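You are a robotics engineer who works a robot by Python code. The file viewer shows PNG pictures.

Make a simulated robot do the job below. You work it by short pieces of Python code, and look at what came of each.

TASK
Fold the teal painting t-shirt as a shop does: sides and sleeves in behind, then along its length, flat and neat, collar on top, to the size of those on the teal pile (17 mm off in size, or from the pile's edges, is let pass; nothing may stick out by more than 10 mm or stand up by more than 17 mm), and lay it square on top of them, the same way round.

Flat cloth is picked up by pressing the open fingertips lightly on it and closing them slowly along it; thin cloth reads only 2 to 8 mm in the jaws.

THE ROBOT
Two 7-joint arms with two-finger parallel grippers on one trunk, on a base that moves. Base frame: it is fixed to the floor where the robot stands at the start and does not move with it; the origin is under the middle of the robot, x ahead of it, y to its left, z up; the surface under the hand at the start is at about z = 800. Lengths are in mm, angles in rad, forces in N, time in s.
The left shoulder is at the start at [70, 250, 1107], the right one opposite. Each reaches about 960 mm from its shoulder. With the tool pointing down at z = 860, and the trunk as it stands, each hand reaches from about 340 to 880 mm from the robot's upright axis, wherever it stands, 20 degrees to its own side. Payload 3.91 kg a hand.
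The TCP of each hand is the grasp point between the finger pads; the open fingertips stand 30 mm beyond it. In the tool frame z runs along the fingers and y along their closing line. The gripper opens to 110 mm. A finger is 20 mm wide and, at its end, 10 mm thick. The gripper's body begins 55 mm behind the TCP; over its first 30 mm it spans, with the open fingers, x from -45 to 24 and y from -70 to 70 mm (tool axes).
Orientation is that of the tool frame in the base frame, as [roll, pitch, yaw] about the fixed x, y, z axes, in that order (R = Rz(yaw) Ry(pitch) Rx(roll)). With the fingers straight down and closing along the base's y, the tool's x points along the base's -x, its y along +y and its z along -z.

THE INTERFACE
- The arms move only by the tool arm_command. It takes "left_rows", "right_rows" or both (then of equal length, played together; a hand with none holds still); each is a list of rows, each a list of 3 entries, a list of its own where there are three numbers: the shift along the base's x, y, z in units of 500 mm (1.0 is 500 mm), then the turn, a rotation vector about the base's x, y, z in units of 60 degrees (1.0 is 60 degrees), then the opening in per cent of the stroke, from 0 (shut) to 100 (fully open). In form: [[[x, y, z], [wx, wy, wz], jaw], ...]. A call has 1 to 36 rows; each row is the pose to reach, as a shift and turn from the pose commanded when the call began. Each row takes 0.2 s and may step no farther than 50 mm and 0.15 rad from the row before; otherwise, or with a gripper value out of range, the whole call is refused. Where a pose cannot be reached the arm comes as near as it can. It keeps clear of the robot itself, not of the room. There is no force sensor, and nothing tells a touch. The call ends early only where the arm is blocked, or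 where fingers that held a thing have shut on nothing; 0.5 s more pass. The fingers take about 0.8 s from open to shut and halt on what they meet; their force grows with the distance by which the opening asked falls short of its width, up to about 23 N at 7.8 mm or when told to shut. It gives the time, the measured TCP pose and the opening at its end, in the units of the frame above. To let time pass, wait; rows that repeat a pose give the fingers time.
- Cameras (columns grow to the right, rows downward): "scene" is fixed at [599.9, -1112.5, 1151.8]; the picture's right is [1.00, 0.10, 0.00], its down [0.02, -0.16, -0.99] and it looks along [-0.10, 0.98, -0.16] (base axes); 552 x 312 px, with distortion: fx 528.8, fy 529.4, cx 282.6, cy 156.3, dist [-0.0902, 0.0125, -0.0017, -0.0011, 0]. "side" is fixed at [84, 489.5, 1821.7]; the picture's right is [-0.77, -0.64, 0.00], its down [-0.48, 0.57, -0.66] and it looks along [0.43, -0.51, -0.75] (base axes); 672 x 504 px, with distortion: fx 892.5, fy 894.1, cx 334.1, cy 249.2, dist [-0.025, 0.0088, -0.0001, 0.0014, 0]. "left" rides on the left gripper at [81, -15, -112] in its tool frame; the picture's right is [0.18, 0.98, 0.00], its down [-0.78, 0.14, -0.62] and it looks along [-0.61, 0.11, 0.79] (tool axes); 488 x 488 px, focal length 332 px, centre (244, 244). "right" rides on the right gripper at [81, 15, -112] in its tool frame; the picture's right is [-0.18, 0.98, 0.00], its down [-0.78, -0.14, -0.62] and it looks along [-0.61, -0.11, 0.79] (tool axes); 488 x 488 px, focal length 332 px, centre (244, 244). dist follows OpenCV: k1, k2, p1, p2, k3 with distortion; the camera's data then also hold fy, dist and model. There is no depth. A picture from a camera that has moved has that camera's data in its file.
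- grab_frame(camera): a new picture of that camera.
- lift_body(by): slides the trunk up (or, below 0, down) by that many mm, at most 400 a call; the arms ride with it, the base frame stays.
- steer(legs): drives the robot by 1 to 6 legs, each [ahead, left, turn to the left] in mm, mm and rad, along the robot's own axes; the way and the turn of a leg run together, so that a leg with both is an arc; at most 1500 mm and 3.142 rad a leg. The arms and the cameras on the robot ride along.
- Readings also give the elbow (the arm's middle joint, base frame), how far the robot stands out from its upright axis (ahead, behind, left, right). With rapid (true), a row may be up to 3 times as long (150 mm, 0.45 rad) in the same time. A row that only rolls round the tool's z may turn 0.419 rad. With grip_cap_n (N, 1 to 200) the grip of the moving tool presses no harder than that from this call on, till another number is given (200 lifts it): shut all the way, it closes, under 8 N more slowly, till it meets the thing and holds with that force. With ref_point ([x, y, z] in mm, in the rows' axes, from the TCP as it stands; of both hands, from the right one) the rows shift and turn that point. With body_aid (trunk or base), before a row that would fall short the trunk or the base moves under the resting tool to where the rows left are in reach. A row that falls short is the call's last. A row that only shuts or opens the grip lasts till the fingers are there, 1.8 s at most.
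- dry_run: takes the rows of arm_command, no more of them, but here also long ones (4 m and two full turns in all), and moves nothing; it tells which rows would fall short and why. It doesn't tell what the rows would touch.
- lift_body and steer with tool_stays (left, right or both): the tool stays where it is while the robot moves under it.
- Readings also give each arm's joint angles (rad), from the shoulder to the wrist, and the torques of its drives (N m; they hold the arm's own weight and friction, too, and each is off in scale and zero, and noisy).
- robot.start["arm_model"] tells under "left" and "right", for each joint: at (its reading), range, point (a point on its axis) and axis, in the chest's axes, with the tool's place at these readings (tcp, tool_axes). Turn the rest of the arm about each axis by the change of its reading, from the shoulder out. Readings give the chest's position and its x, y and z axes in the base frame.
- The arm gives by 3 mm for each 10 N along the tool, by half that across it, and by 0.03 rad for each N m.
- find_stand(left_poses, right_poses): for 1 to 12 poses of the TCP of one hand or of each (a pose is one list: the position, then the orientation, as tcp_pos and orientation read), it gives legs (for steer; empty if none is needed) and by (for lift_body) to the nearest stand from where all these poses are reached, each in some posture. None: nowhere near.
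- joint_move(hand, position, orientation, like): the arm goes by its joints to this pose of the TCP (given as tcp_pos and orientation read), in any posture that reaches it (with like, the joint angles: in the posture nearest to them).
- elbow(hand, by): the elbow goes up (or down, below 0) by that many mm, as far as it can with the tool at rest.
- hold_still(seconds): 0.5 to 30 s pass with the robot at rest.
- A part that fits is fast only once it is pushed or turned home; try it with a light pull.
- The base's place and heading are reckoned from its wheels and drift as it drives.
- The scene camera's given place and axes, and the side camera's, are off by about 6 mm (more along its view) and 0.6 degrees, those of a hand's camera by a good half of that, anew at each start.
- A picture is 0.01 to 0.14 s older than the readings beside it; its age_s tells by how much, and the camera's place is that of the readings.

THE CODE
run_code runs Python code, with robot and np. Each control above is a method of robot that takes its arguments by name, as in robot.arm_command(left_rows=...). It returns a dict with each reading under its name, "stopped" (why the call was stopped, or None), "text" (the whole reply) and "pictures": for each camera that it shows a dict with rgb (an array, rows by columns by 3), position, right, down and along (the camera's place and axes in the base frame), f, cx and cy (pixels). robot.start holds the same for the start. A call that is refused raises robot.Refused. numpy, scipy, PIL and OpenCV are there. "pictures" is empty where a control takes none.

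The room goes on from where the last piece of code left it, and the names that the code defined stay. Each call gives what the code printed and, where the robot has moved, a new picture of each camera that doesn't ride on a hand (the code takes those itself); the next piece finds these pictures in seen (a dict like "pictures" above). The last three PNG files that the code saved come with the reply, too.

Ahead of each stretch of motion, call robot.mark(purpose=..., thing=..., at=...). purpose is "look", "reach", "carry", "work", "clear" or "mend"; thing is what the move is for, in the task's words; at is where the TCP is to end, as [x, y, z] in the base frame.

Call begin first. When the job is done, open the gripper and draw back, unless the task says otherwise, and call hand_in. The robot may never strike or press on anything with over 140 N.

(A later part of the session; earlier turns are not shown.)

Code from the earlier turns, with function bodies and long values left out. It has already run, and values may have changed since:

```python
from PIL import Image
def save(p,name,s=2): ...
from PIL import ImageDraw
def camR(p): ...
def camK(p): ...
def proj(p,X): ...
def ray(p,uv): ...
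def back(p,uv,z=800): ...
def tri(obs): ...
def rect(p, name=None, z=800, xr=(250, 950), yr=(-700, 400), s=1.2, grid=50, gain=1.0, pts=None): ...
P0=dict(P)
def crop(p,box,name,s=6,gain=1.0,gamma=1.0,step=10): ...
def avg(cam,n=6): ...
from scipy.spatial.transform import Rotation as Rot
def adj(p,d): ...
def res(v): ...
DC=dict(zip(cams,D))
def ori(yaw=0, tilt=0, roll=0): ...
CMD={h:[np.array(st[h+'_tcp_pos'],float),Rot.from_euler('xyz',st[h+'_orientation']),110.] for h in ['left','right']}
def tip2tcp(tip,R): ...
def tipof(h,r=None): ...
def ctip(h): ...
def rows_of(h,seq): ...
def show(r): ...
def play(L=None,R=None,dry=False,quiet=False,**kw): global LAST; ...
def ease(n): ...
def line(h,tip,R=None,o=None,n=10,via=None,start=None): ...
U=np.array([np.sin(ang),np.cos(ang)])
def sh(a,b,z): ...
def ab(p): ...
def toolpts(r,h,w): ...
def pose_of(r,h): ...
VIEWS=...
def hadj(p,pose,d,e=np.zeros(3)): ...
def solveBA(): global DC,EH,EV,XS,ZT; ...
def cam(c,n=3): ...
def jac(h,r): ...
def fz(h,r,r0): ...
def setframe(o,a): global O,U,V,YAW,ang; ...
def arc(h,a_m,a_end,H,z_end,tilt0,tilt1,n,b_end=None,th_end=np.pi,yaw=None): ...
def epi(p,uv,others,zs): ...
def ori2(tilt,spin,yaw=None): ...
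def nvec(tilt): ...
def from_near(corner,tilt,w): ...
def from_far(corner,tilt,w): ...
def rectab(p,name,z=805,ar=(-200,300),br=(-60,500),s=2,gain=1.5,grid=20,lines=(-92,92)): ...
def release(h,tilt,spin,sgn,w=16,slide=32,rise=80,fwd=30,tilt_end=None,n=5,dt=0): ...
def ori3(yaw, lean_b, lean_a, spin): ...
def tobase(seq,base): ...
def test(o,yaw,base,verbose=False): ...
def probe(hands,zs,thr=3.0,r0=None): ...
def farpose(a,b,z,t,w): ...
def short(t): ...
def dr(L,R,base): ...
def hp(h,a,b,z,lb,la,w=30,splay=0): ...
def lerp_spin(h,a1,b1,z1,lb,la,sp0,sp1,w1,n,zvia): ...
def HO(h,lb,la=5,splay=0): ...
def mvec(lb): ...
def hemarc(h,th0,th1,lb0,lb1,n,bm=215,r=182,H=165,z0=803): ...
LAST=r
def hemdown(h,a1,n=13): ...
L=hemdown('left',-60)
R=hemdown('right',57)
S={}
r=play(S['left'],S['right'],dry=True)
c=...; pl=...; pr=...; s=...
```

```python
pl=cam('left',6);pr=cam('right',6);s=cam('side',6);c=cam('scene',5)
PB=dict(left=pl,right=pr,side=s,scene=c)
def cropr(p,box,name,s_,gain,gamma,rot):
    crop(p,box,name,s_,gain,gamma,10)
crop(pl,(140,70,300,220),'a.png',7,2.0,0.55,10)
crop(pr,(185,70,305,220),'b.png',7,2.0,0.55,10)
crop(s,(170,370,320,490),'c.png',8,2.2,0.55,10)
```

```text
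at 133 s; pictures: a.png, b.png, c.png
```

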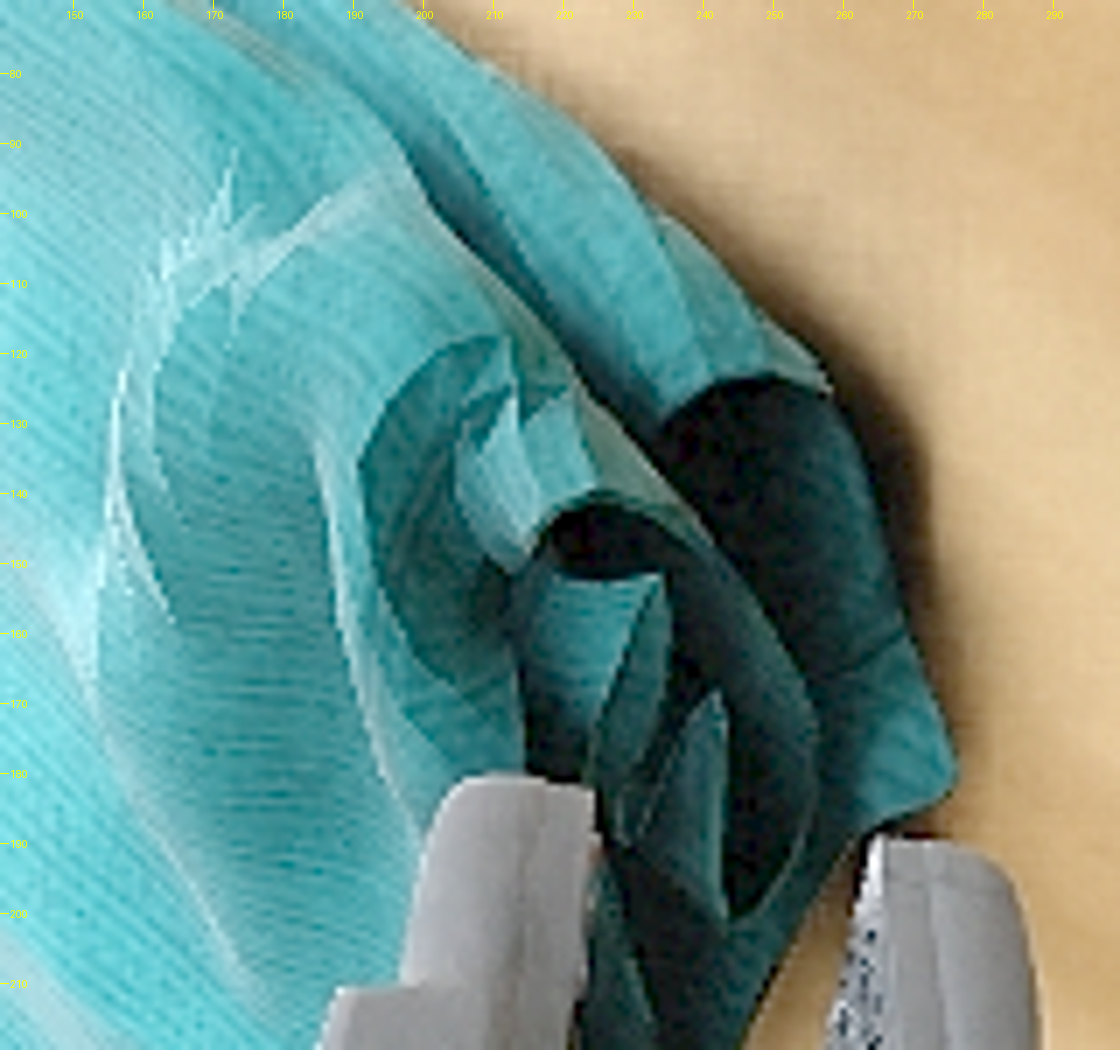

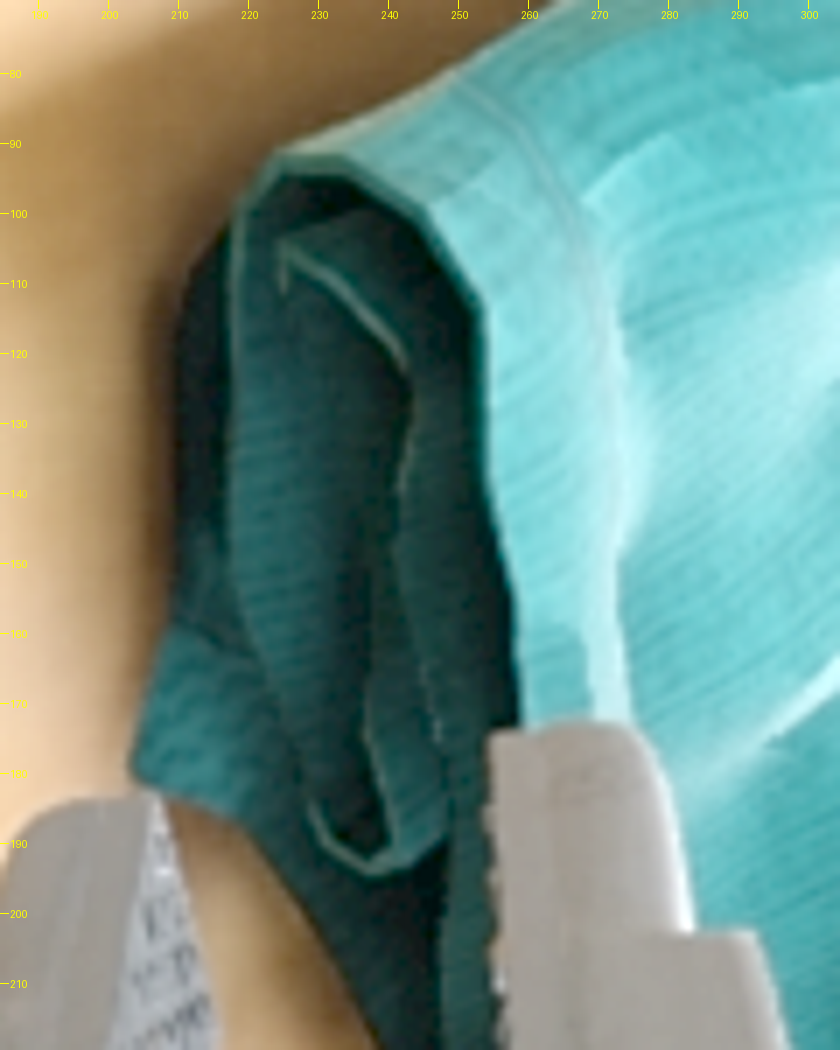

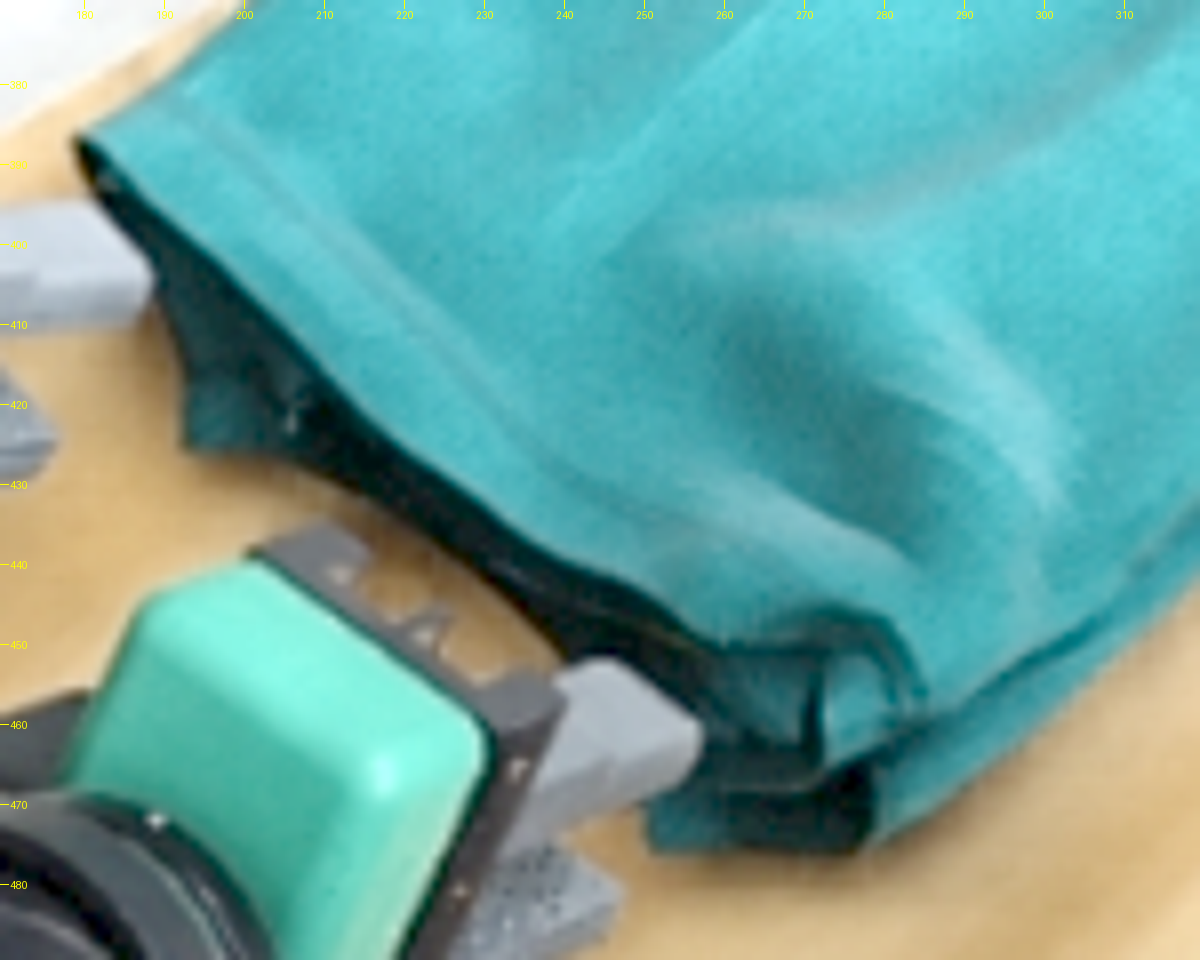

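```python
def T(n,o):
    X,e=tri([(p,np.array(u,float)) for p,u in o]);print(n,ab(X).round(1),X[2].round(1),[x.tolist() for x in e]);return X
T('far hem corner',[(s,(179,387)),(pr,(228,92))])
T('far flap seam',[(s,(206,422)),(pr,(236,194))])
T('near collar tip',[(s,(250.5,476)),(pl,(276,181))])
T('far collar tip',[(s,(192.5,425)),(pr,(203,180))])
T('near shoulder corner',[(s,(278,474)),(pl,(250,123))])
T('near hem corner',[(s,(272,465)),(pl,(226,140))])
T('near dent edge',[(s,(259,451)),(pl,(214,175))])
def epi(p,uv,others,zs):
    for z in zs:
        X=back(p,uv,z);print('  ',z,ab(X).round(0),[proj(q,X).round(1).tolist() for q in others])
print('near: shoulder flap top');epi(pl,(235,130),[s],[810,816,822])
print('near: hem flap lower edge');epi(pl,(255,175),[s],[806,812,818,824])
print('near: base edge');epi(pl,(266,150),[s],[802,806])
print('far: hem flap lower edge');epi(pr,(218,140),[s],[806,812,818,824])
print('far: hem top edge');epi(pr,(254,135),[s],[822,828,834,840])
print('far: base edge');epi(pr,(210,125),[s],[802,806])
crop(c,(245,195,365,265),'a.png',10,1.6,0.7,10)
```

```text
far hem corner [ 94.2 426.7] 823.5 [[-0.3, 1.2], [2.6, -2.4]]
far flap seam [ 35.1 433.3] 813.0 [[-0.1, 0.3], [0.5, -0.4]]
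near collar tip [-57. 443.] 801.3 [[0.0, 0.0], [0.0, -0.0]]
far collar tip [ 50.1 445. ] 802.6 [[-0.1, 0.3], [0.7, -0.4]]
near shoulder corner [-84.5 421.4] 812.5 [[-0.2, -0.1], [0.2, -0.7]]
near hem corner [-78.  423.7] 830.1 [[0.1, 0.0], [-0.0, 0.0]]
near dent edge [-53.4 420.9] 830.5 [[0.7, 0.2], [0.1, 1.4]]
near: shoulder flap top
   810 [-73. 409.] [[278.5, 462.8]]
   816 [-77. 415.] [[277.2, 465.4]]
   822 [-81. 421.] [[275.8, 468.0]]
near: hem flap lower edge
   806 [-54. 430.] [[256.1, 466.0]]
   812 [-59. 435.] [[255.6, 468.5]]
   818 [-63. 439.] [[255.1, 470.9]]
   824 [-68. 444.] [[254.6, 473.4]]
near: base edge
   802 [-70. 429.] [[265.6, 475.0]]
   806 [-73. 433.] [[265.0, 476.4]]
far: hem flap lower edge
   806 [ 67. 429.] [[192.6, 408.7]]
   812 [ 70. 434.] [[187.7, 406.9]]
   818 [ 74. 438.] [[182.8, 405.2]]
   824 [ 77. 443.] [[177.8, 403.4]]
far: hem top edge
   822 [ 66. 417.] [[198.7, 396.7]]
   828 [ 70. 423.] [[192.8, 395.3]]
   834 [ 74. 429.] [[187.0, 393.8]]
   840 [ 78. 434.] [[181.0, 392.3]]
far: base edge
   802 [ 75. 428.] [[189.5, 406.4]]
   806 [ 77. 431.] [[186.5, 405.3]]
at 133 s; pictures: a.png
```

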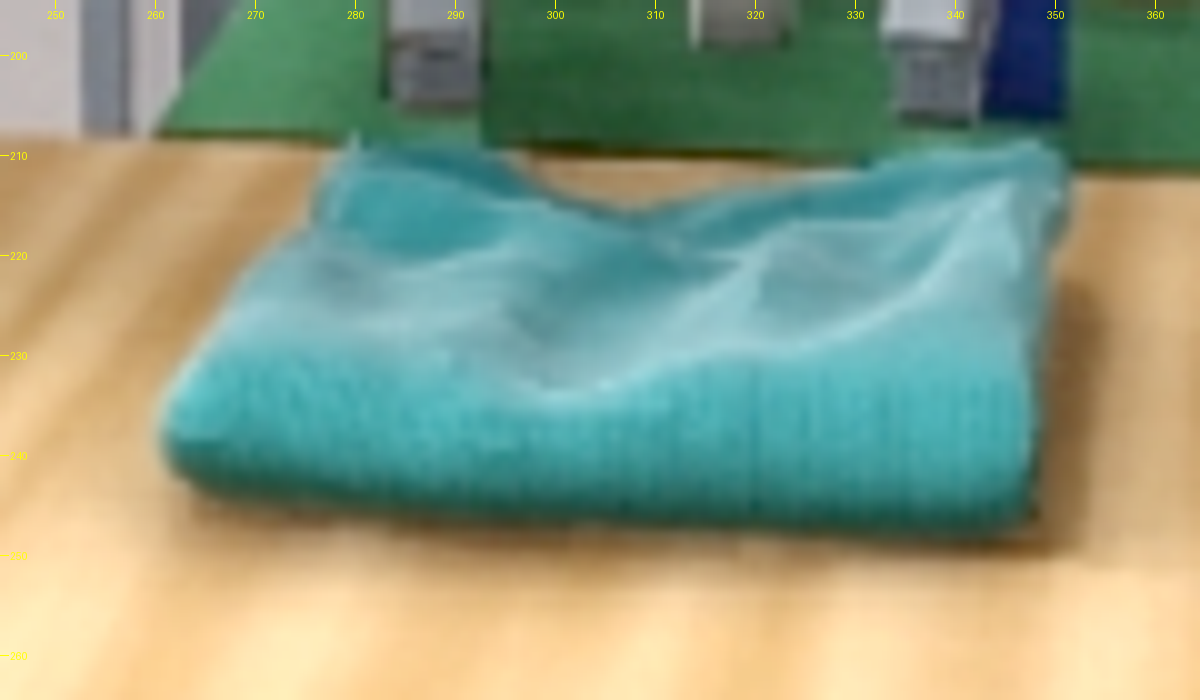

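```python
L0=hadj(P0['left'],VIEWS['left'][2],DC['left'],EH['left']);C0=adj(P0['scene'],DC['scene']);S0=adj(P0['side'],DC['side'])
for n,uv in [('top a',(368.5,143.5)),('top b',(393.5,147.5)),('top c',(385,167.5)),('top d',(361,163.5))]:
    for z in (875,885):print(n,z,back(L0,uv,z).round(0),proj(C0,back(L0,uv,z)).round(1),end=' ')
    print()
for uv in [(351,118),(343,136),(366,121)]:print('base',back(L0,uv,799).round(0))
for uv in [(440,62),(428,83),(487,78),(465,102)]:print('white',back(L0,uv,799).round(0),back(L0,uv,885).round(0))
crop(s,(0,340,200,504),'a.png',6,1.8,0.7,20)
crop(C0,(270,160,370,215),'b.png',10,1.2,0.8,10)
```

```text
top a 875 [632. 304. 875.] [342.8 177.7] top a 885 [629. 300. 885.] [341.8 174.4] 
top b 875 [631. 333. 875.] [342.4 175.7] top b 885 [628. 328. 885.] [341.4 172.4] 
top c 875 [655. 334. 875.] [351.1 175.7] top c 885 [651. 329. 885.] [349.9 172.5] 
top d 875 [655. 305. 875.] [351.6 177.8] top d 885 [652. 301. 885.] [350.4 174.4] 
base [627. 303. 799.]
base [651. 301. 799.]
base [628. 323. 799.]
white [548. 380. 799.] [543. 333. 885.]
white [572. 378. 799.] [562. 332. 885.]
white [554. 445. 799.] [548. 385. 885.]
white [583. 435. 799.] [571. 377. 885.]
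at 133 s; pictures: a.png, b.png
```

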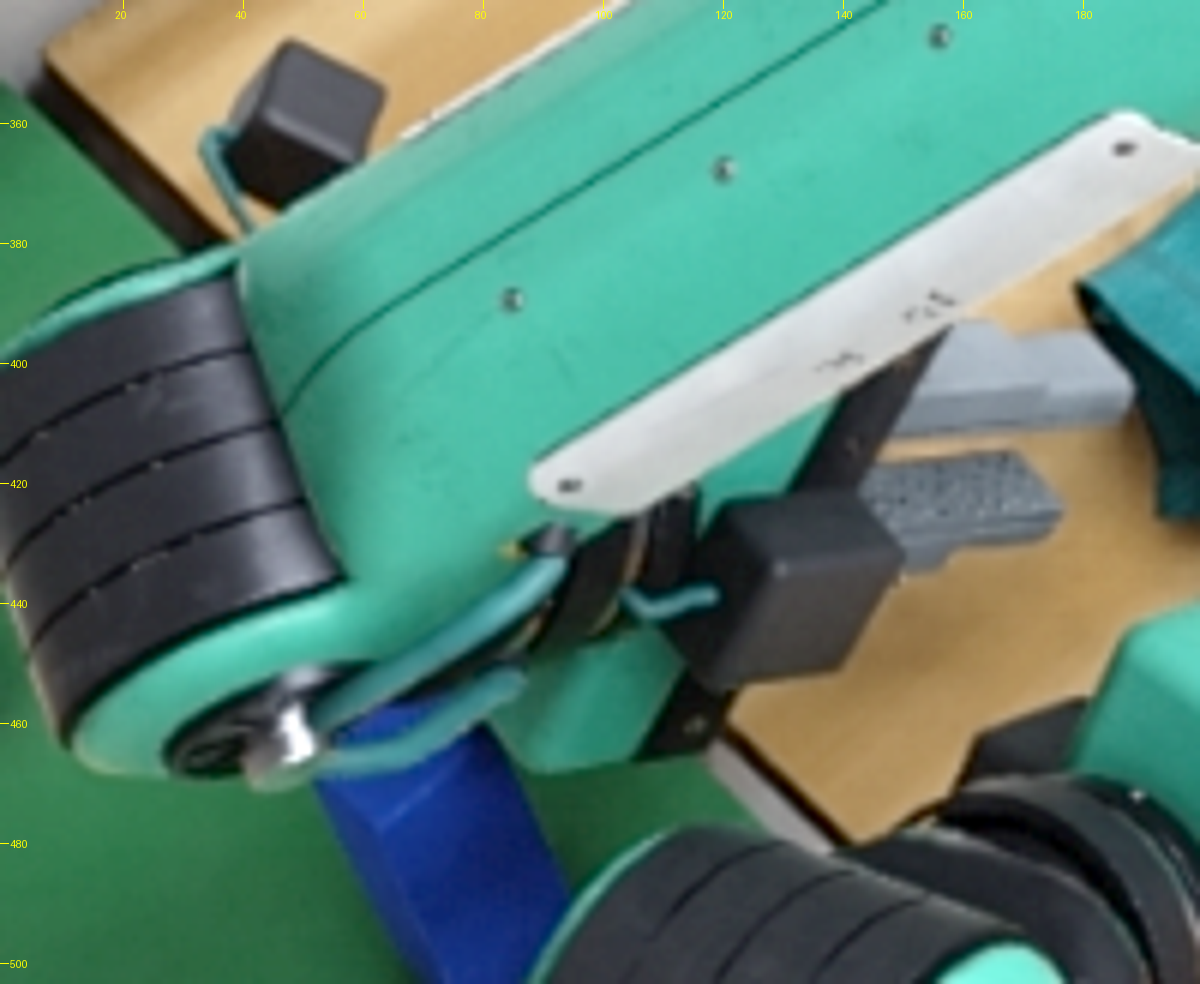

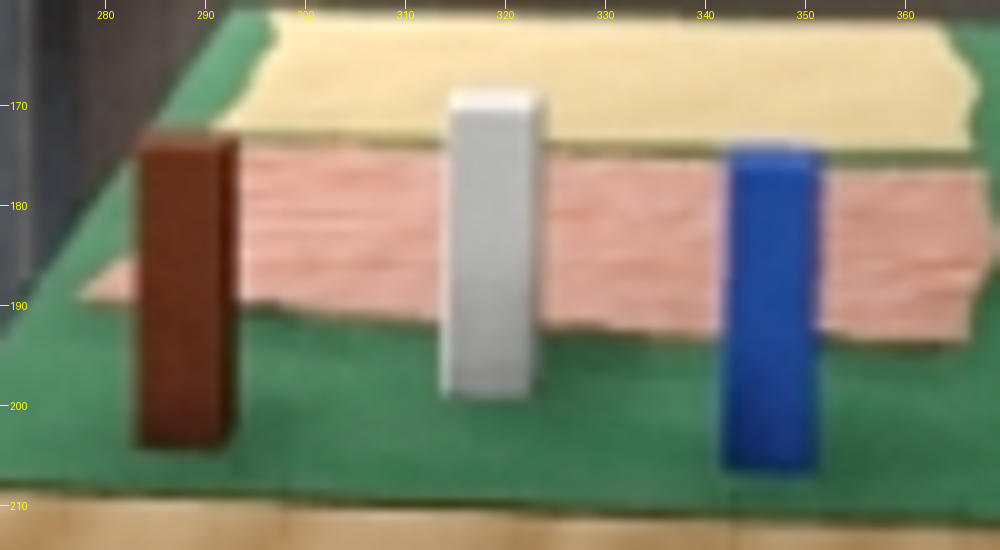

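```python
def low(h,a,b,z,w,lb=48,la=0,sp=5,wc=None):
    R_=HO(h,lb,la,sp);m=R_.apply([0,1,0]);m=m if m[:2]@U>0 else -m
    return (sh(a,b,z)-m*(w/2+0.9),R_,w if wc is None else wc)
def lowcorner(h,r=None):
    r=r or LAST;R_=Rot.from_euler('xyz',r[h+'_orientation']);m=R_.apply([0,1,0]);m=m if m[:2]@U>0 else -m
    return tipof(h,r)+m*(r[h+'_grip_width']/2+0.9)
def blockgap(p,R_):
    zax=R_.apply([0,0,1]);m=R_.apply([0,1,0]);m=m if m[1]>0 else -m
    q=np.array([p[0],302,880.])-p;al=-q@zax;pe=q@m
    return np.hypot(max(al-139,0),max(pe-58,0))
S={}
for h,a0,a in [('left',-60,-72),('right',57,71)]:
    S[h]=[low(h,a0+(a-a0)*f,b,z,w,lb,2*(1-f)) for f,b,z,w,lb in [(0.2,455,831,26,47),(0.5,451,827,36,47),(0.8,448,820,46,47),(1,447,814,50,47),(1,447,811,50,47)]]
    print(h,[round(blockgap(p,R_),1) for p,R_,w in S[h]],blockgap(ctip(h),CMD[h][1]))
r=play(S['left'],S['right'],dry=True)
if 'every row is in reach' in r['text']:
    robot.mark(purpose='reach',thing='shoulder corners of the folded teal t-shirt',at=list(map(float,tip2tcp(*S['left'][-1][:2]))))
    play(S['left'],S['right'])
    probe(['left','right'],[3,1.5,1.5,1.5,1.5],thr=1.8)
    for h in S:print(h,ab(lowcorner(h)),lowcorner(h)[2])
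    pl=cam('left');pr=cam('right');crop(pl,(150,70,330,240),'a.png',6,2.0,0.55,10);crop(pr,(150,70,330,240),'b.png',6,2.0,0.55,10)
```

```text
left [np.float64(8.5), np.float64(13.1), np.float64(15.0), np.float64(14.6), np.float64(13.8)] 2.5373132569139685
right [np.float64(11.5), np.float64(16.4), np.float64(19.1), np.float64(19.6), np.float64(19.0)] 5.55056544967087
every row is in reach
t 134.4 stopped None
left tip [485.1 148.9 830.9] err [-0.8  1.8  1. ] rerr [-0.    -0.002  0.003] w 50.3 tq [18.92, 0.87, 9.91, 2.37, -0.01, 0.82, -0.19]
right tip [624.4 142.7 831.3] err [-1.4  2.2  1.4] rerr [0.002 0.002 0.002] w 50.0 tq [29.23, 3.65, 5.5, -6.85, -0.64, 0.36, 0.13]
left cmd 826.9 err 1.1 f -1.4
right cmd 826.9 err 1.2 f 0.1
left cmd 825.4 err 1.4 f -0.4
right cmd 825.4 err 1.4 f 0.0
left cmd 823.9 err 1.4 f -0.1
right cmd 823.9 err 1.5 f 0.1
left cmd 822.4 err 2.7 f 3.4
right cmd 822.4 err 2.1 f -0.2
right cmd 820.9 err 2.5 f 3.7
left [-72.31929548 448.34305602] 806.3458453271016
right [ 69.44131794 448.82911356] 804.637074802193
at 137 s; pictures: scene, side, a.png, b.png
```

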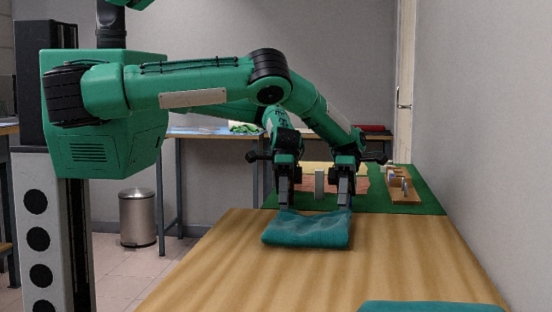

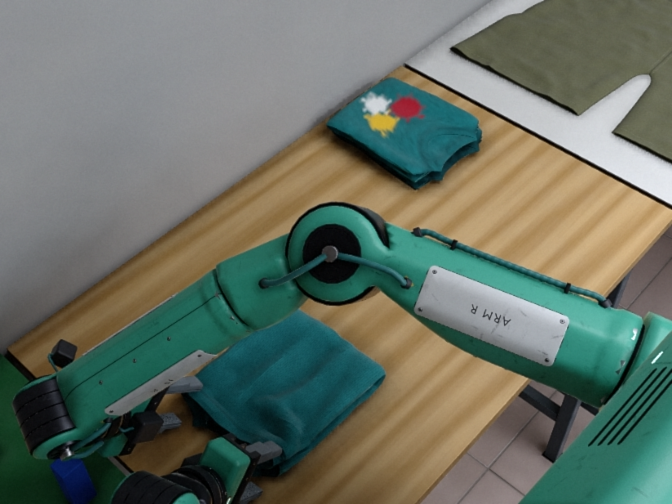

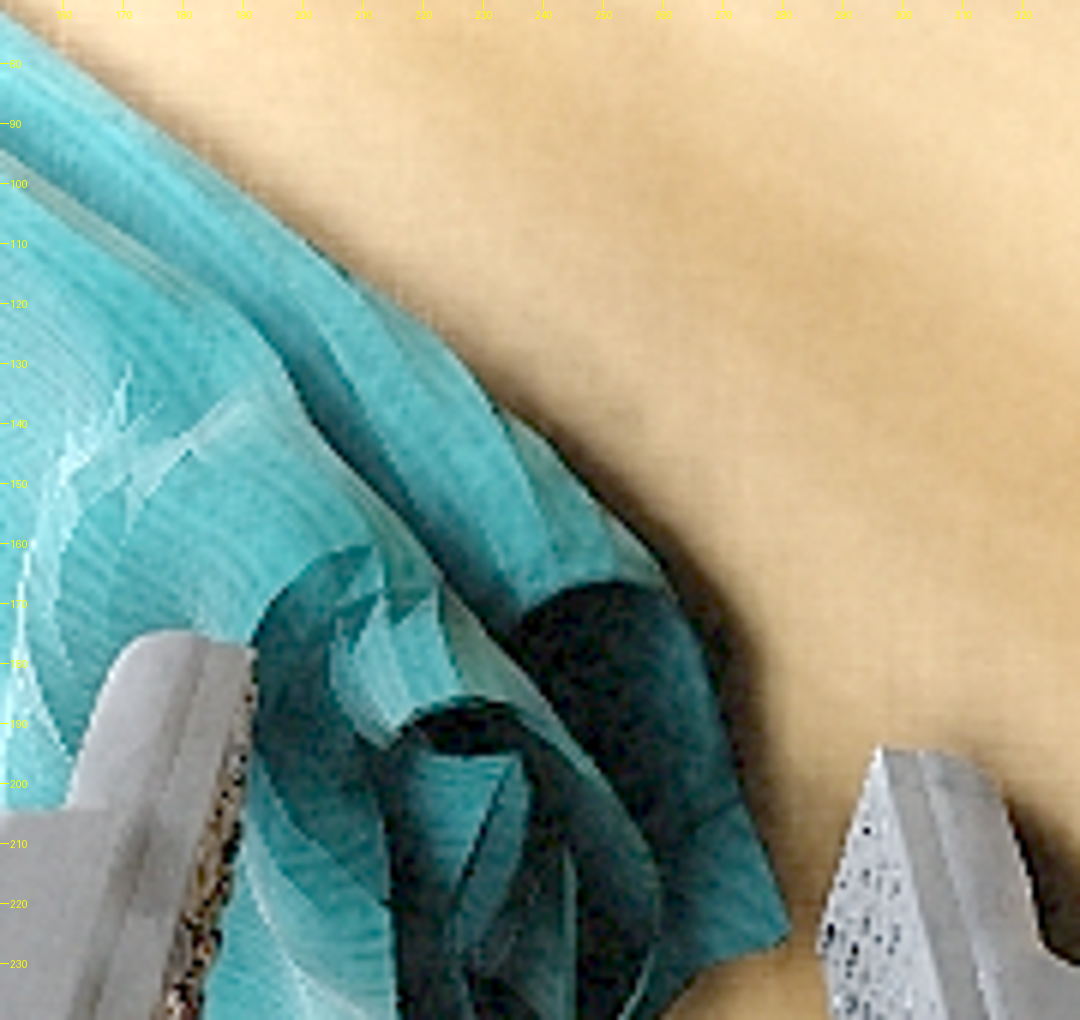

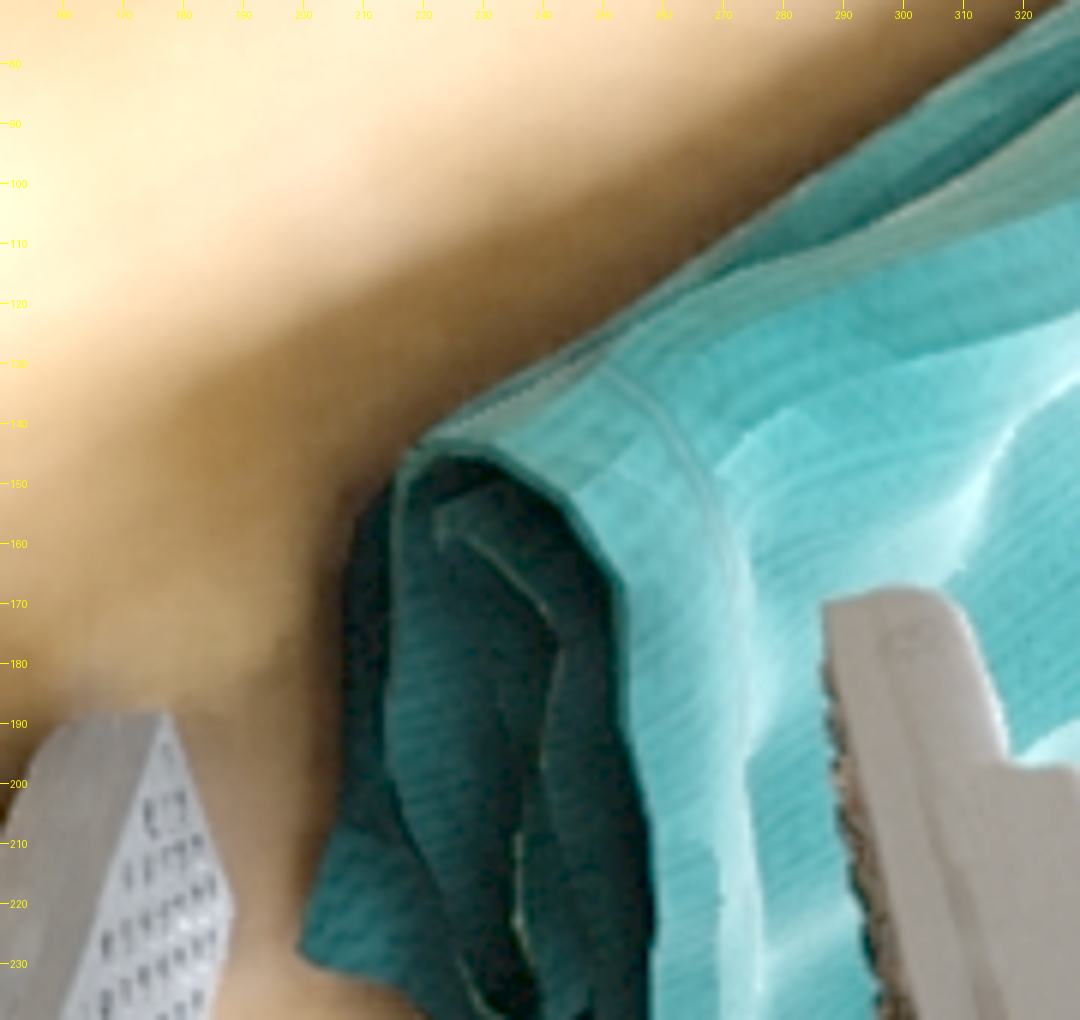

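```python
for n,u,v in [('collar tip',(276,181),(281,225)),('arch',(248,123),(248,166)),('arch end',(234,131),(235,174)),('hem low',(256,175),(259.5,218)),('hem corner',(225,140),(228,186)),('inner',(234,152),(236,196)),('collar seam',(268,160),(272,203))]:
    T('L '+n,[(PB['left'],u),(pl,v)])
for n,u,v in [('collar tip',(203,180),(199,227)),('inner',(225,104),(222,154.5)),('top kink',(253,114),(252,166)),('collar seam',(210,159),(206,207)),('hem low',(218,100),(215,150)),('hem low2',(218,146),(214,194))]:
    T('R '+n,[(PB['right'],u),(pr,v)])
def overlay(p,box,name,curves,s_=6,gain=2.2,gamma=0.5):
    crop(p,box,name,s_,gain,gamma,10);I=Image.open(name);d=ImageDraw.Draw(I)
    for pts,col in curves:
        u=(proj(p,np.array(pts))-box[:2]+0.5)*s_;d.line([tuple(x) for x in u],fill=col,width=1)
    I.save(name)
overlay(pl,(190,130,320,250),'a.png',[([sh(-82,b,811),sh(-62,b,811)],'red') for b in (440,430,420,410,400)],8)
overlay(pr,(160,130,290,250),'b.png',[([sh(80,b,809.5),sh(60,b,809.5)],'red') for b in (440,430,420,410,400)],8)
```

```text
L collar tip [-57.8 443.7] 802.1 [[0.3, -0.1], [-0.3, 0.0]]
L arch [-82.3 418.2] 811.5 [[-1.2, 0.0], [1.3, -0.1]]
L arch end [-76.6 414.9] 816.8 [[-0.3, -0.0], [0.3, -0.1]]
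L hem low [-55.3 431.6] 806.6 [[0.2, -0.1], [-0.3, 0.0]]
L hem corner [-78.3 424. ] 830.6 [[0.8, -0.1], [-0.9, 0.1]]
L inner [-68.  421.9] 820.0 [[0.1, -0.0], [-0.2, -0.0]]
L collar seam [-65.8 433.3] 802.2 [[0.1, -0.1], [-0.1, -0.0]]
R collar tip [ 42.3 438.2] 790.5 [[-0.5, -0.1], [0.6, 0.1]]
R inner [ 85.2 423.7] 812.9 [[-0.5, -0.1], [0.6, 0.1]]
R top kink [ 79.2 419.3] 826.7 [[-0.5, -0.0], [0.5, 0.0]]
R collar seam [ 55.8 433.3] 797.9 [[-0.7, -0.1], [0.7, 0.1]]
R hem low [ 87.  423.9] 808.7 [[-0.4, -0.1], [0.4, 0.1]]
R hem low2 [ 61.8 427.9] 801.6 [[-0.9, -0.2], [1.0, 0.2]]
at 137 s; pictures: a.png, b.png
```

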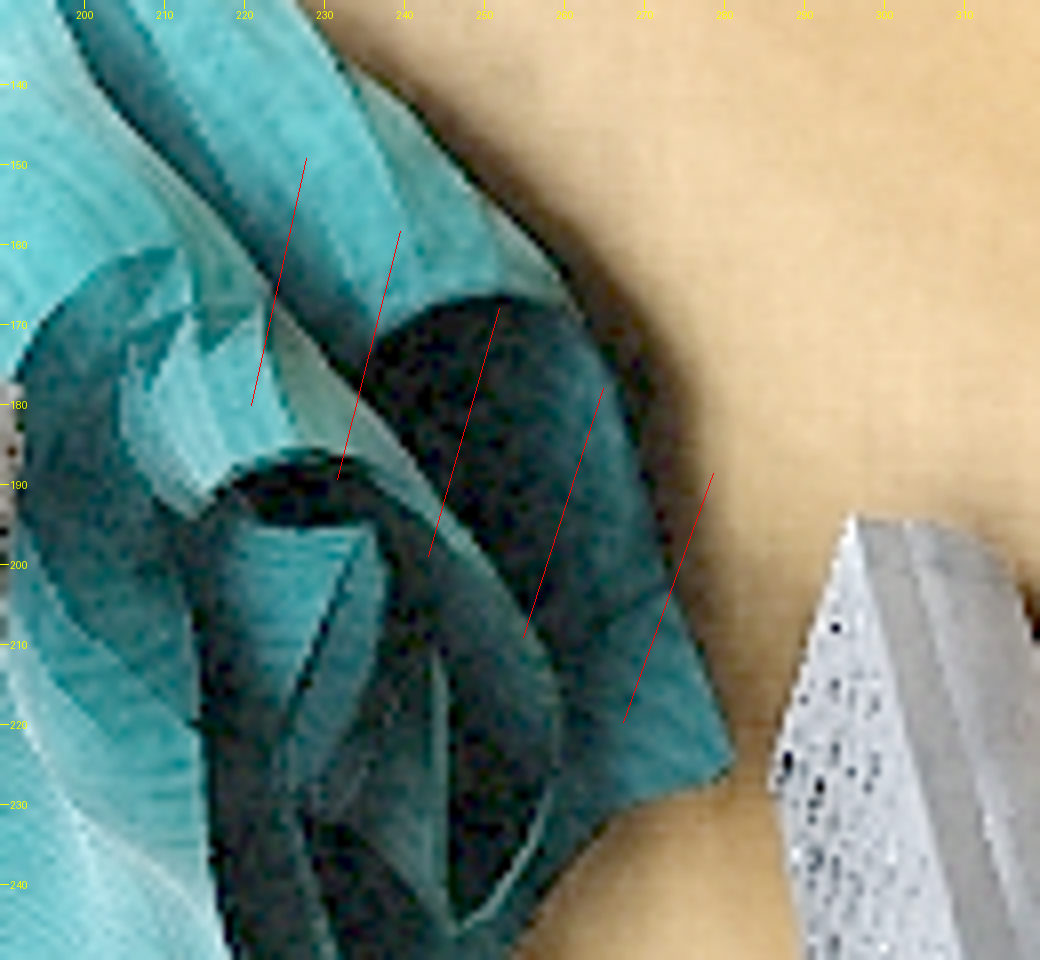

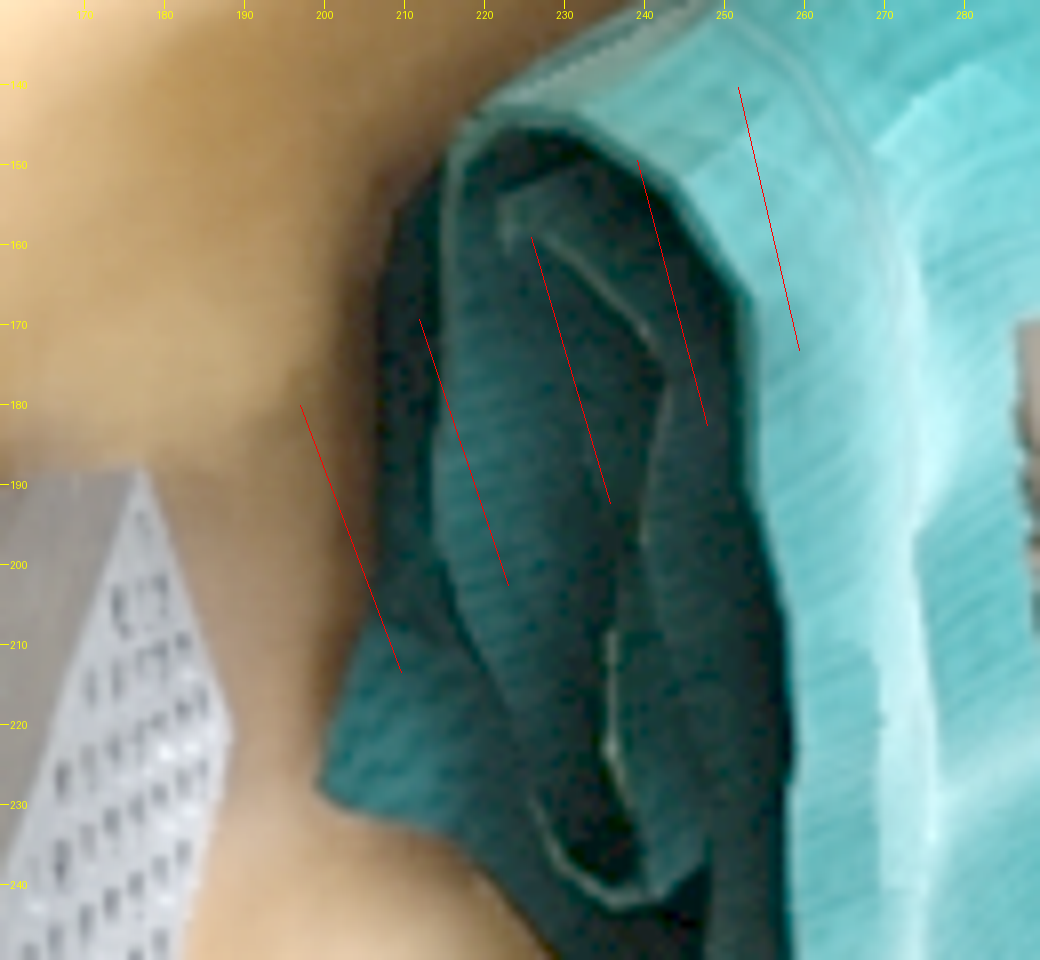

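```python
robot.mark(purpose='reach',thing='shoulder corners of the folded teal t-shirt',at=list(map(float,tip2tcp(*low('left',-70,402,813,50,47)[:2]))))
SL=[low('left',a,b,z,50,47) for a,b,z in [(-71,445,808.8),(-70.5,438,809.2),(-70.3,430,809.2),(-70,422,809.2),(-70,415,809.4)]]
SR=[low('right',a,b,z,50,47) for a,b,z in [(71.5,445,807.3),(71.5,438,807.6),(71.5,430,807.6),(71.5,422,807.8),(71.5,415,808.2)]]
play(SL,SR)
for h in S:print(h,ab(lowcorner(h)),lowcorner(h)[2])
pl=cam('left');pr=cam('right');s=cam('side');crop(pl,(150,100,340,270),'a.png',6,2.2,0.55,10);crop(pr,(140,100,330,270),'b.png',6,2.2,0.55,10);crop(s,(160,290,400,500),'c.png',4,1.8,0.8,20)
```

```text
t 138.3 stopped None
left tip [486.2 116.5 829.6] err [-0.2  1.5  1.3] rerr [ 0.002 -0.002  0.003] w 50.3 tq [19.73, 2.69, 10.5, 2.33, -0.11, 0.87, -0.19]
right tip [623.9 110.3 827.8] err [-0.8  1.8  0.6] rerr [0.004 0.    0.002] w 50.0 tq [29.78, 2.7, 6.14, -6.38, -0.49, 0.56, 0.17]
left [-70.31821145 416.61599127] 810.5812749897341
right [ 70.55073331 416.8493351 ] 808.8824625845466
at 138 s; pictures: scene, side, a.png, b.png, c.png
```

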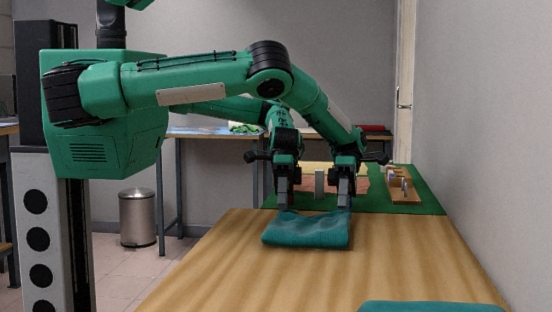

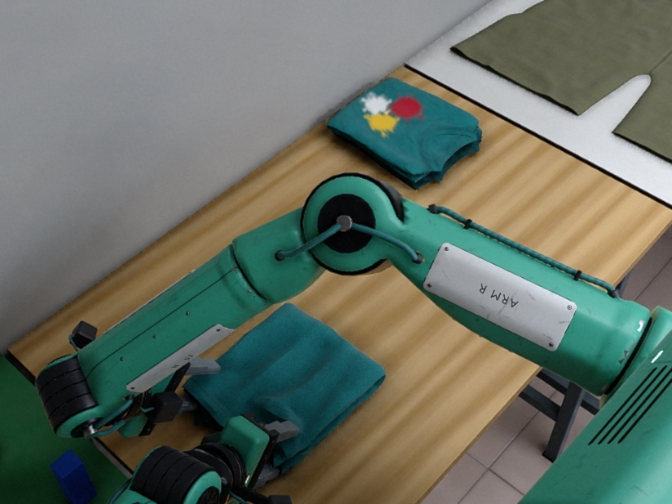

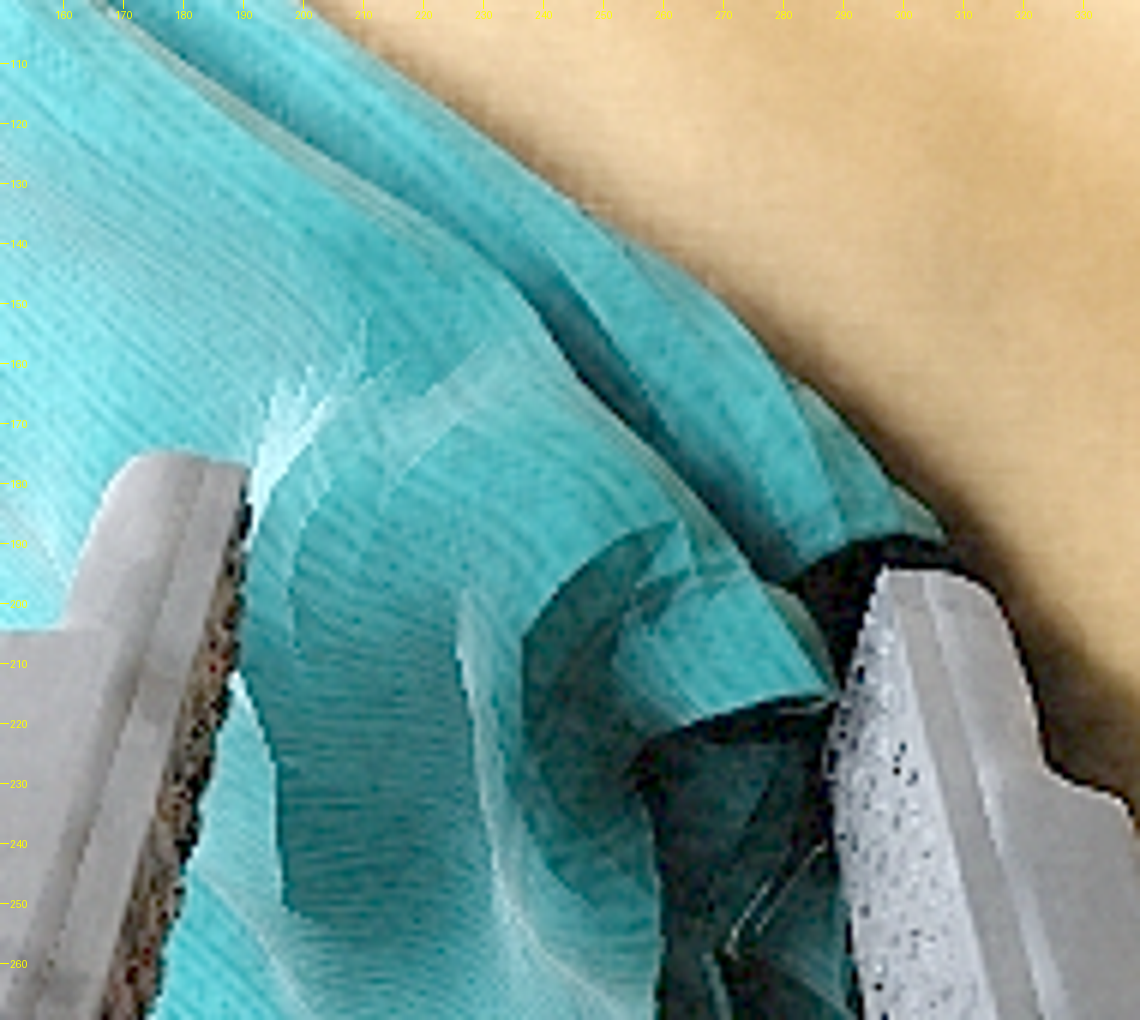

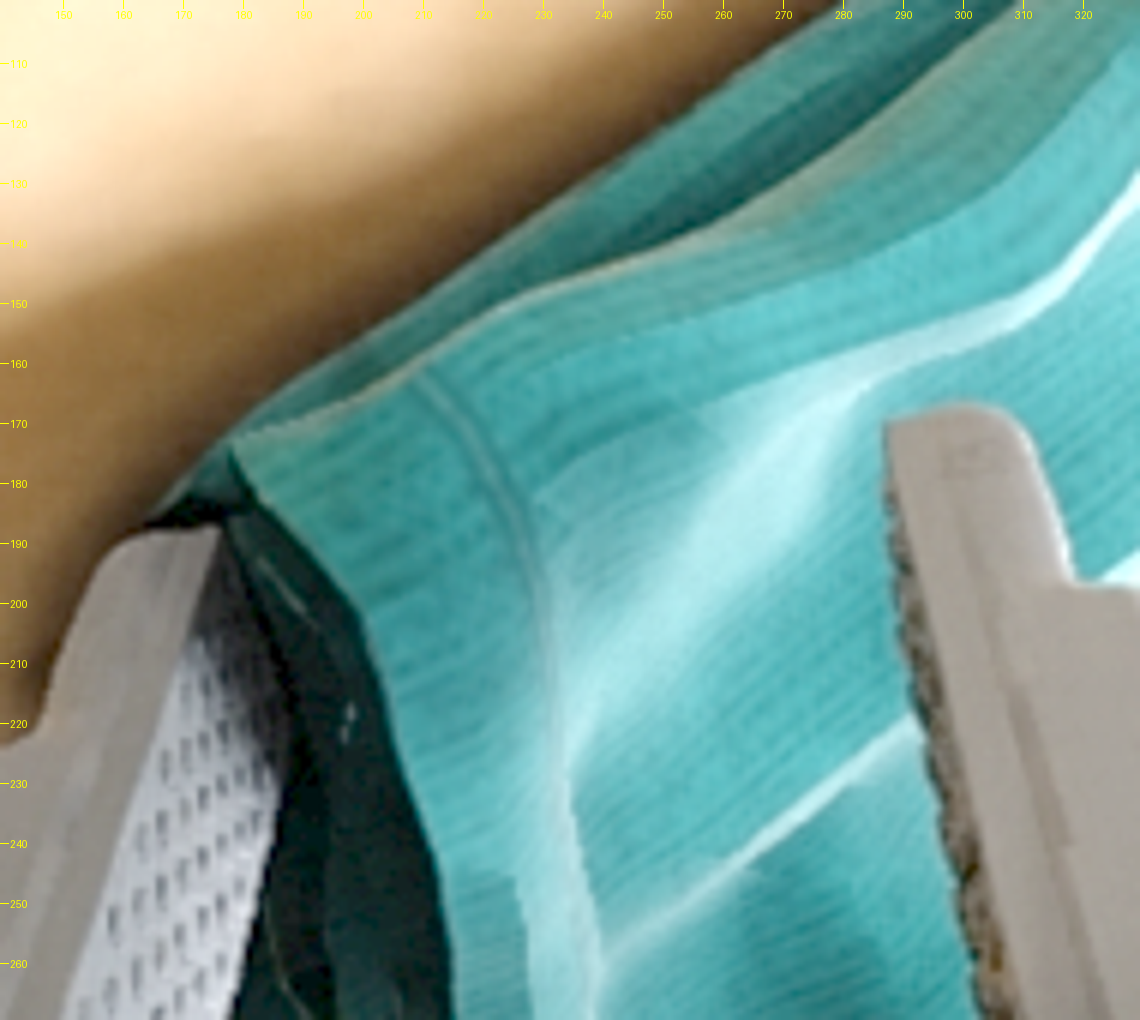

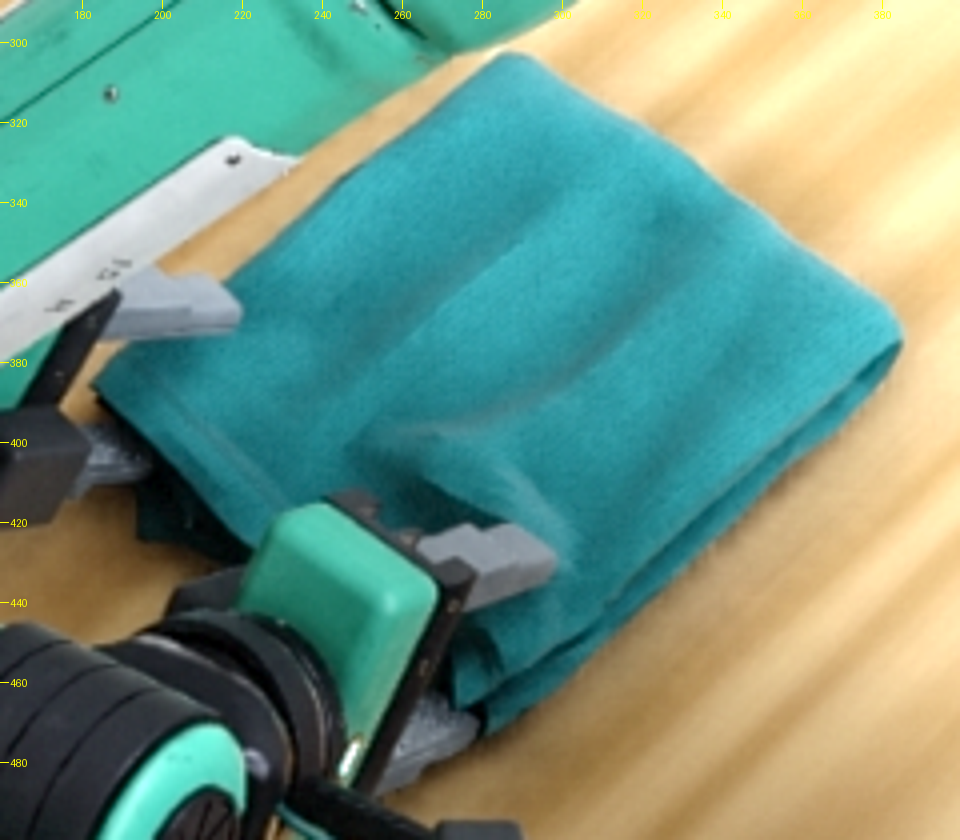

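```python
for lbm in (57,54,51):
    SL=[low('left',-70,b,z,50,47+(lbm-47)*f) for b,z,f in [(414,810,0.35),(412,810.4,0.7),(408,810.8,1),(403,811.4,1),(399,812,1)]]
    SR=[low('right',71.5,b+2,z-1.3,50,47+(lbm-47)*f) for b,z,f in [(412,810,0.35),(410,810.4,0.7),(406,810.8,1),(402,811.4,1),(399,812,1)]]
    r=play(SL,SR,dry=True)
    if 'every row is in reach' in r['text']:break
print(lbm,[round(blockgap(p,R_),1) for p,R_,w in SL])
if 'every row is in reach' in r['text']:
    play(SL,SR)
    for h in S:print(h,ab(lowcorner(h)),lowcorner(h)[2])
    pl=cam('left');pr=cam('right');s=cam('side');crop(pl,(150,100,340,290),'a.png',5,2.2,0.55,10);crop(pr,(130,100,330,290),'b.png',5,2.2,0.55,10);crop(s,(160,290,400,500),'c.png',4,1.8,0.8,20)
```

```text
every row is in reach
57 [np.float64(43.0), np.float64(43.1), np.float64(46.8), np.float64(51.1), np.float64(54.6)]
t 139.6 stopped None
left tip [485.  104.  835.1] err [-0.5  1.4  1.3] rerr [ 0.    -0.003  0.001] w 50.3 tq [20.33, 2.48, 10.92, 3.77, 0.01, 0.69, -0.23]
right tip [623.1  99.5 833.5] err [-1.4  1.4  1.1] rerr [0.002 0.    0.004] w 50.0 tq [30.02, 2.65, 5.2, -6.71, -0.62, 0.56, 0.2]
left [-70.54601466 400.43830911] 813.2109452260958
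right [ 69.95903634 402.42291994] 811.8146169713727
at 140 s; pictures: scene, side, a.png, b.png, c.png
```

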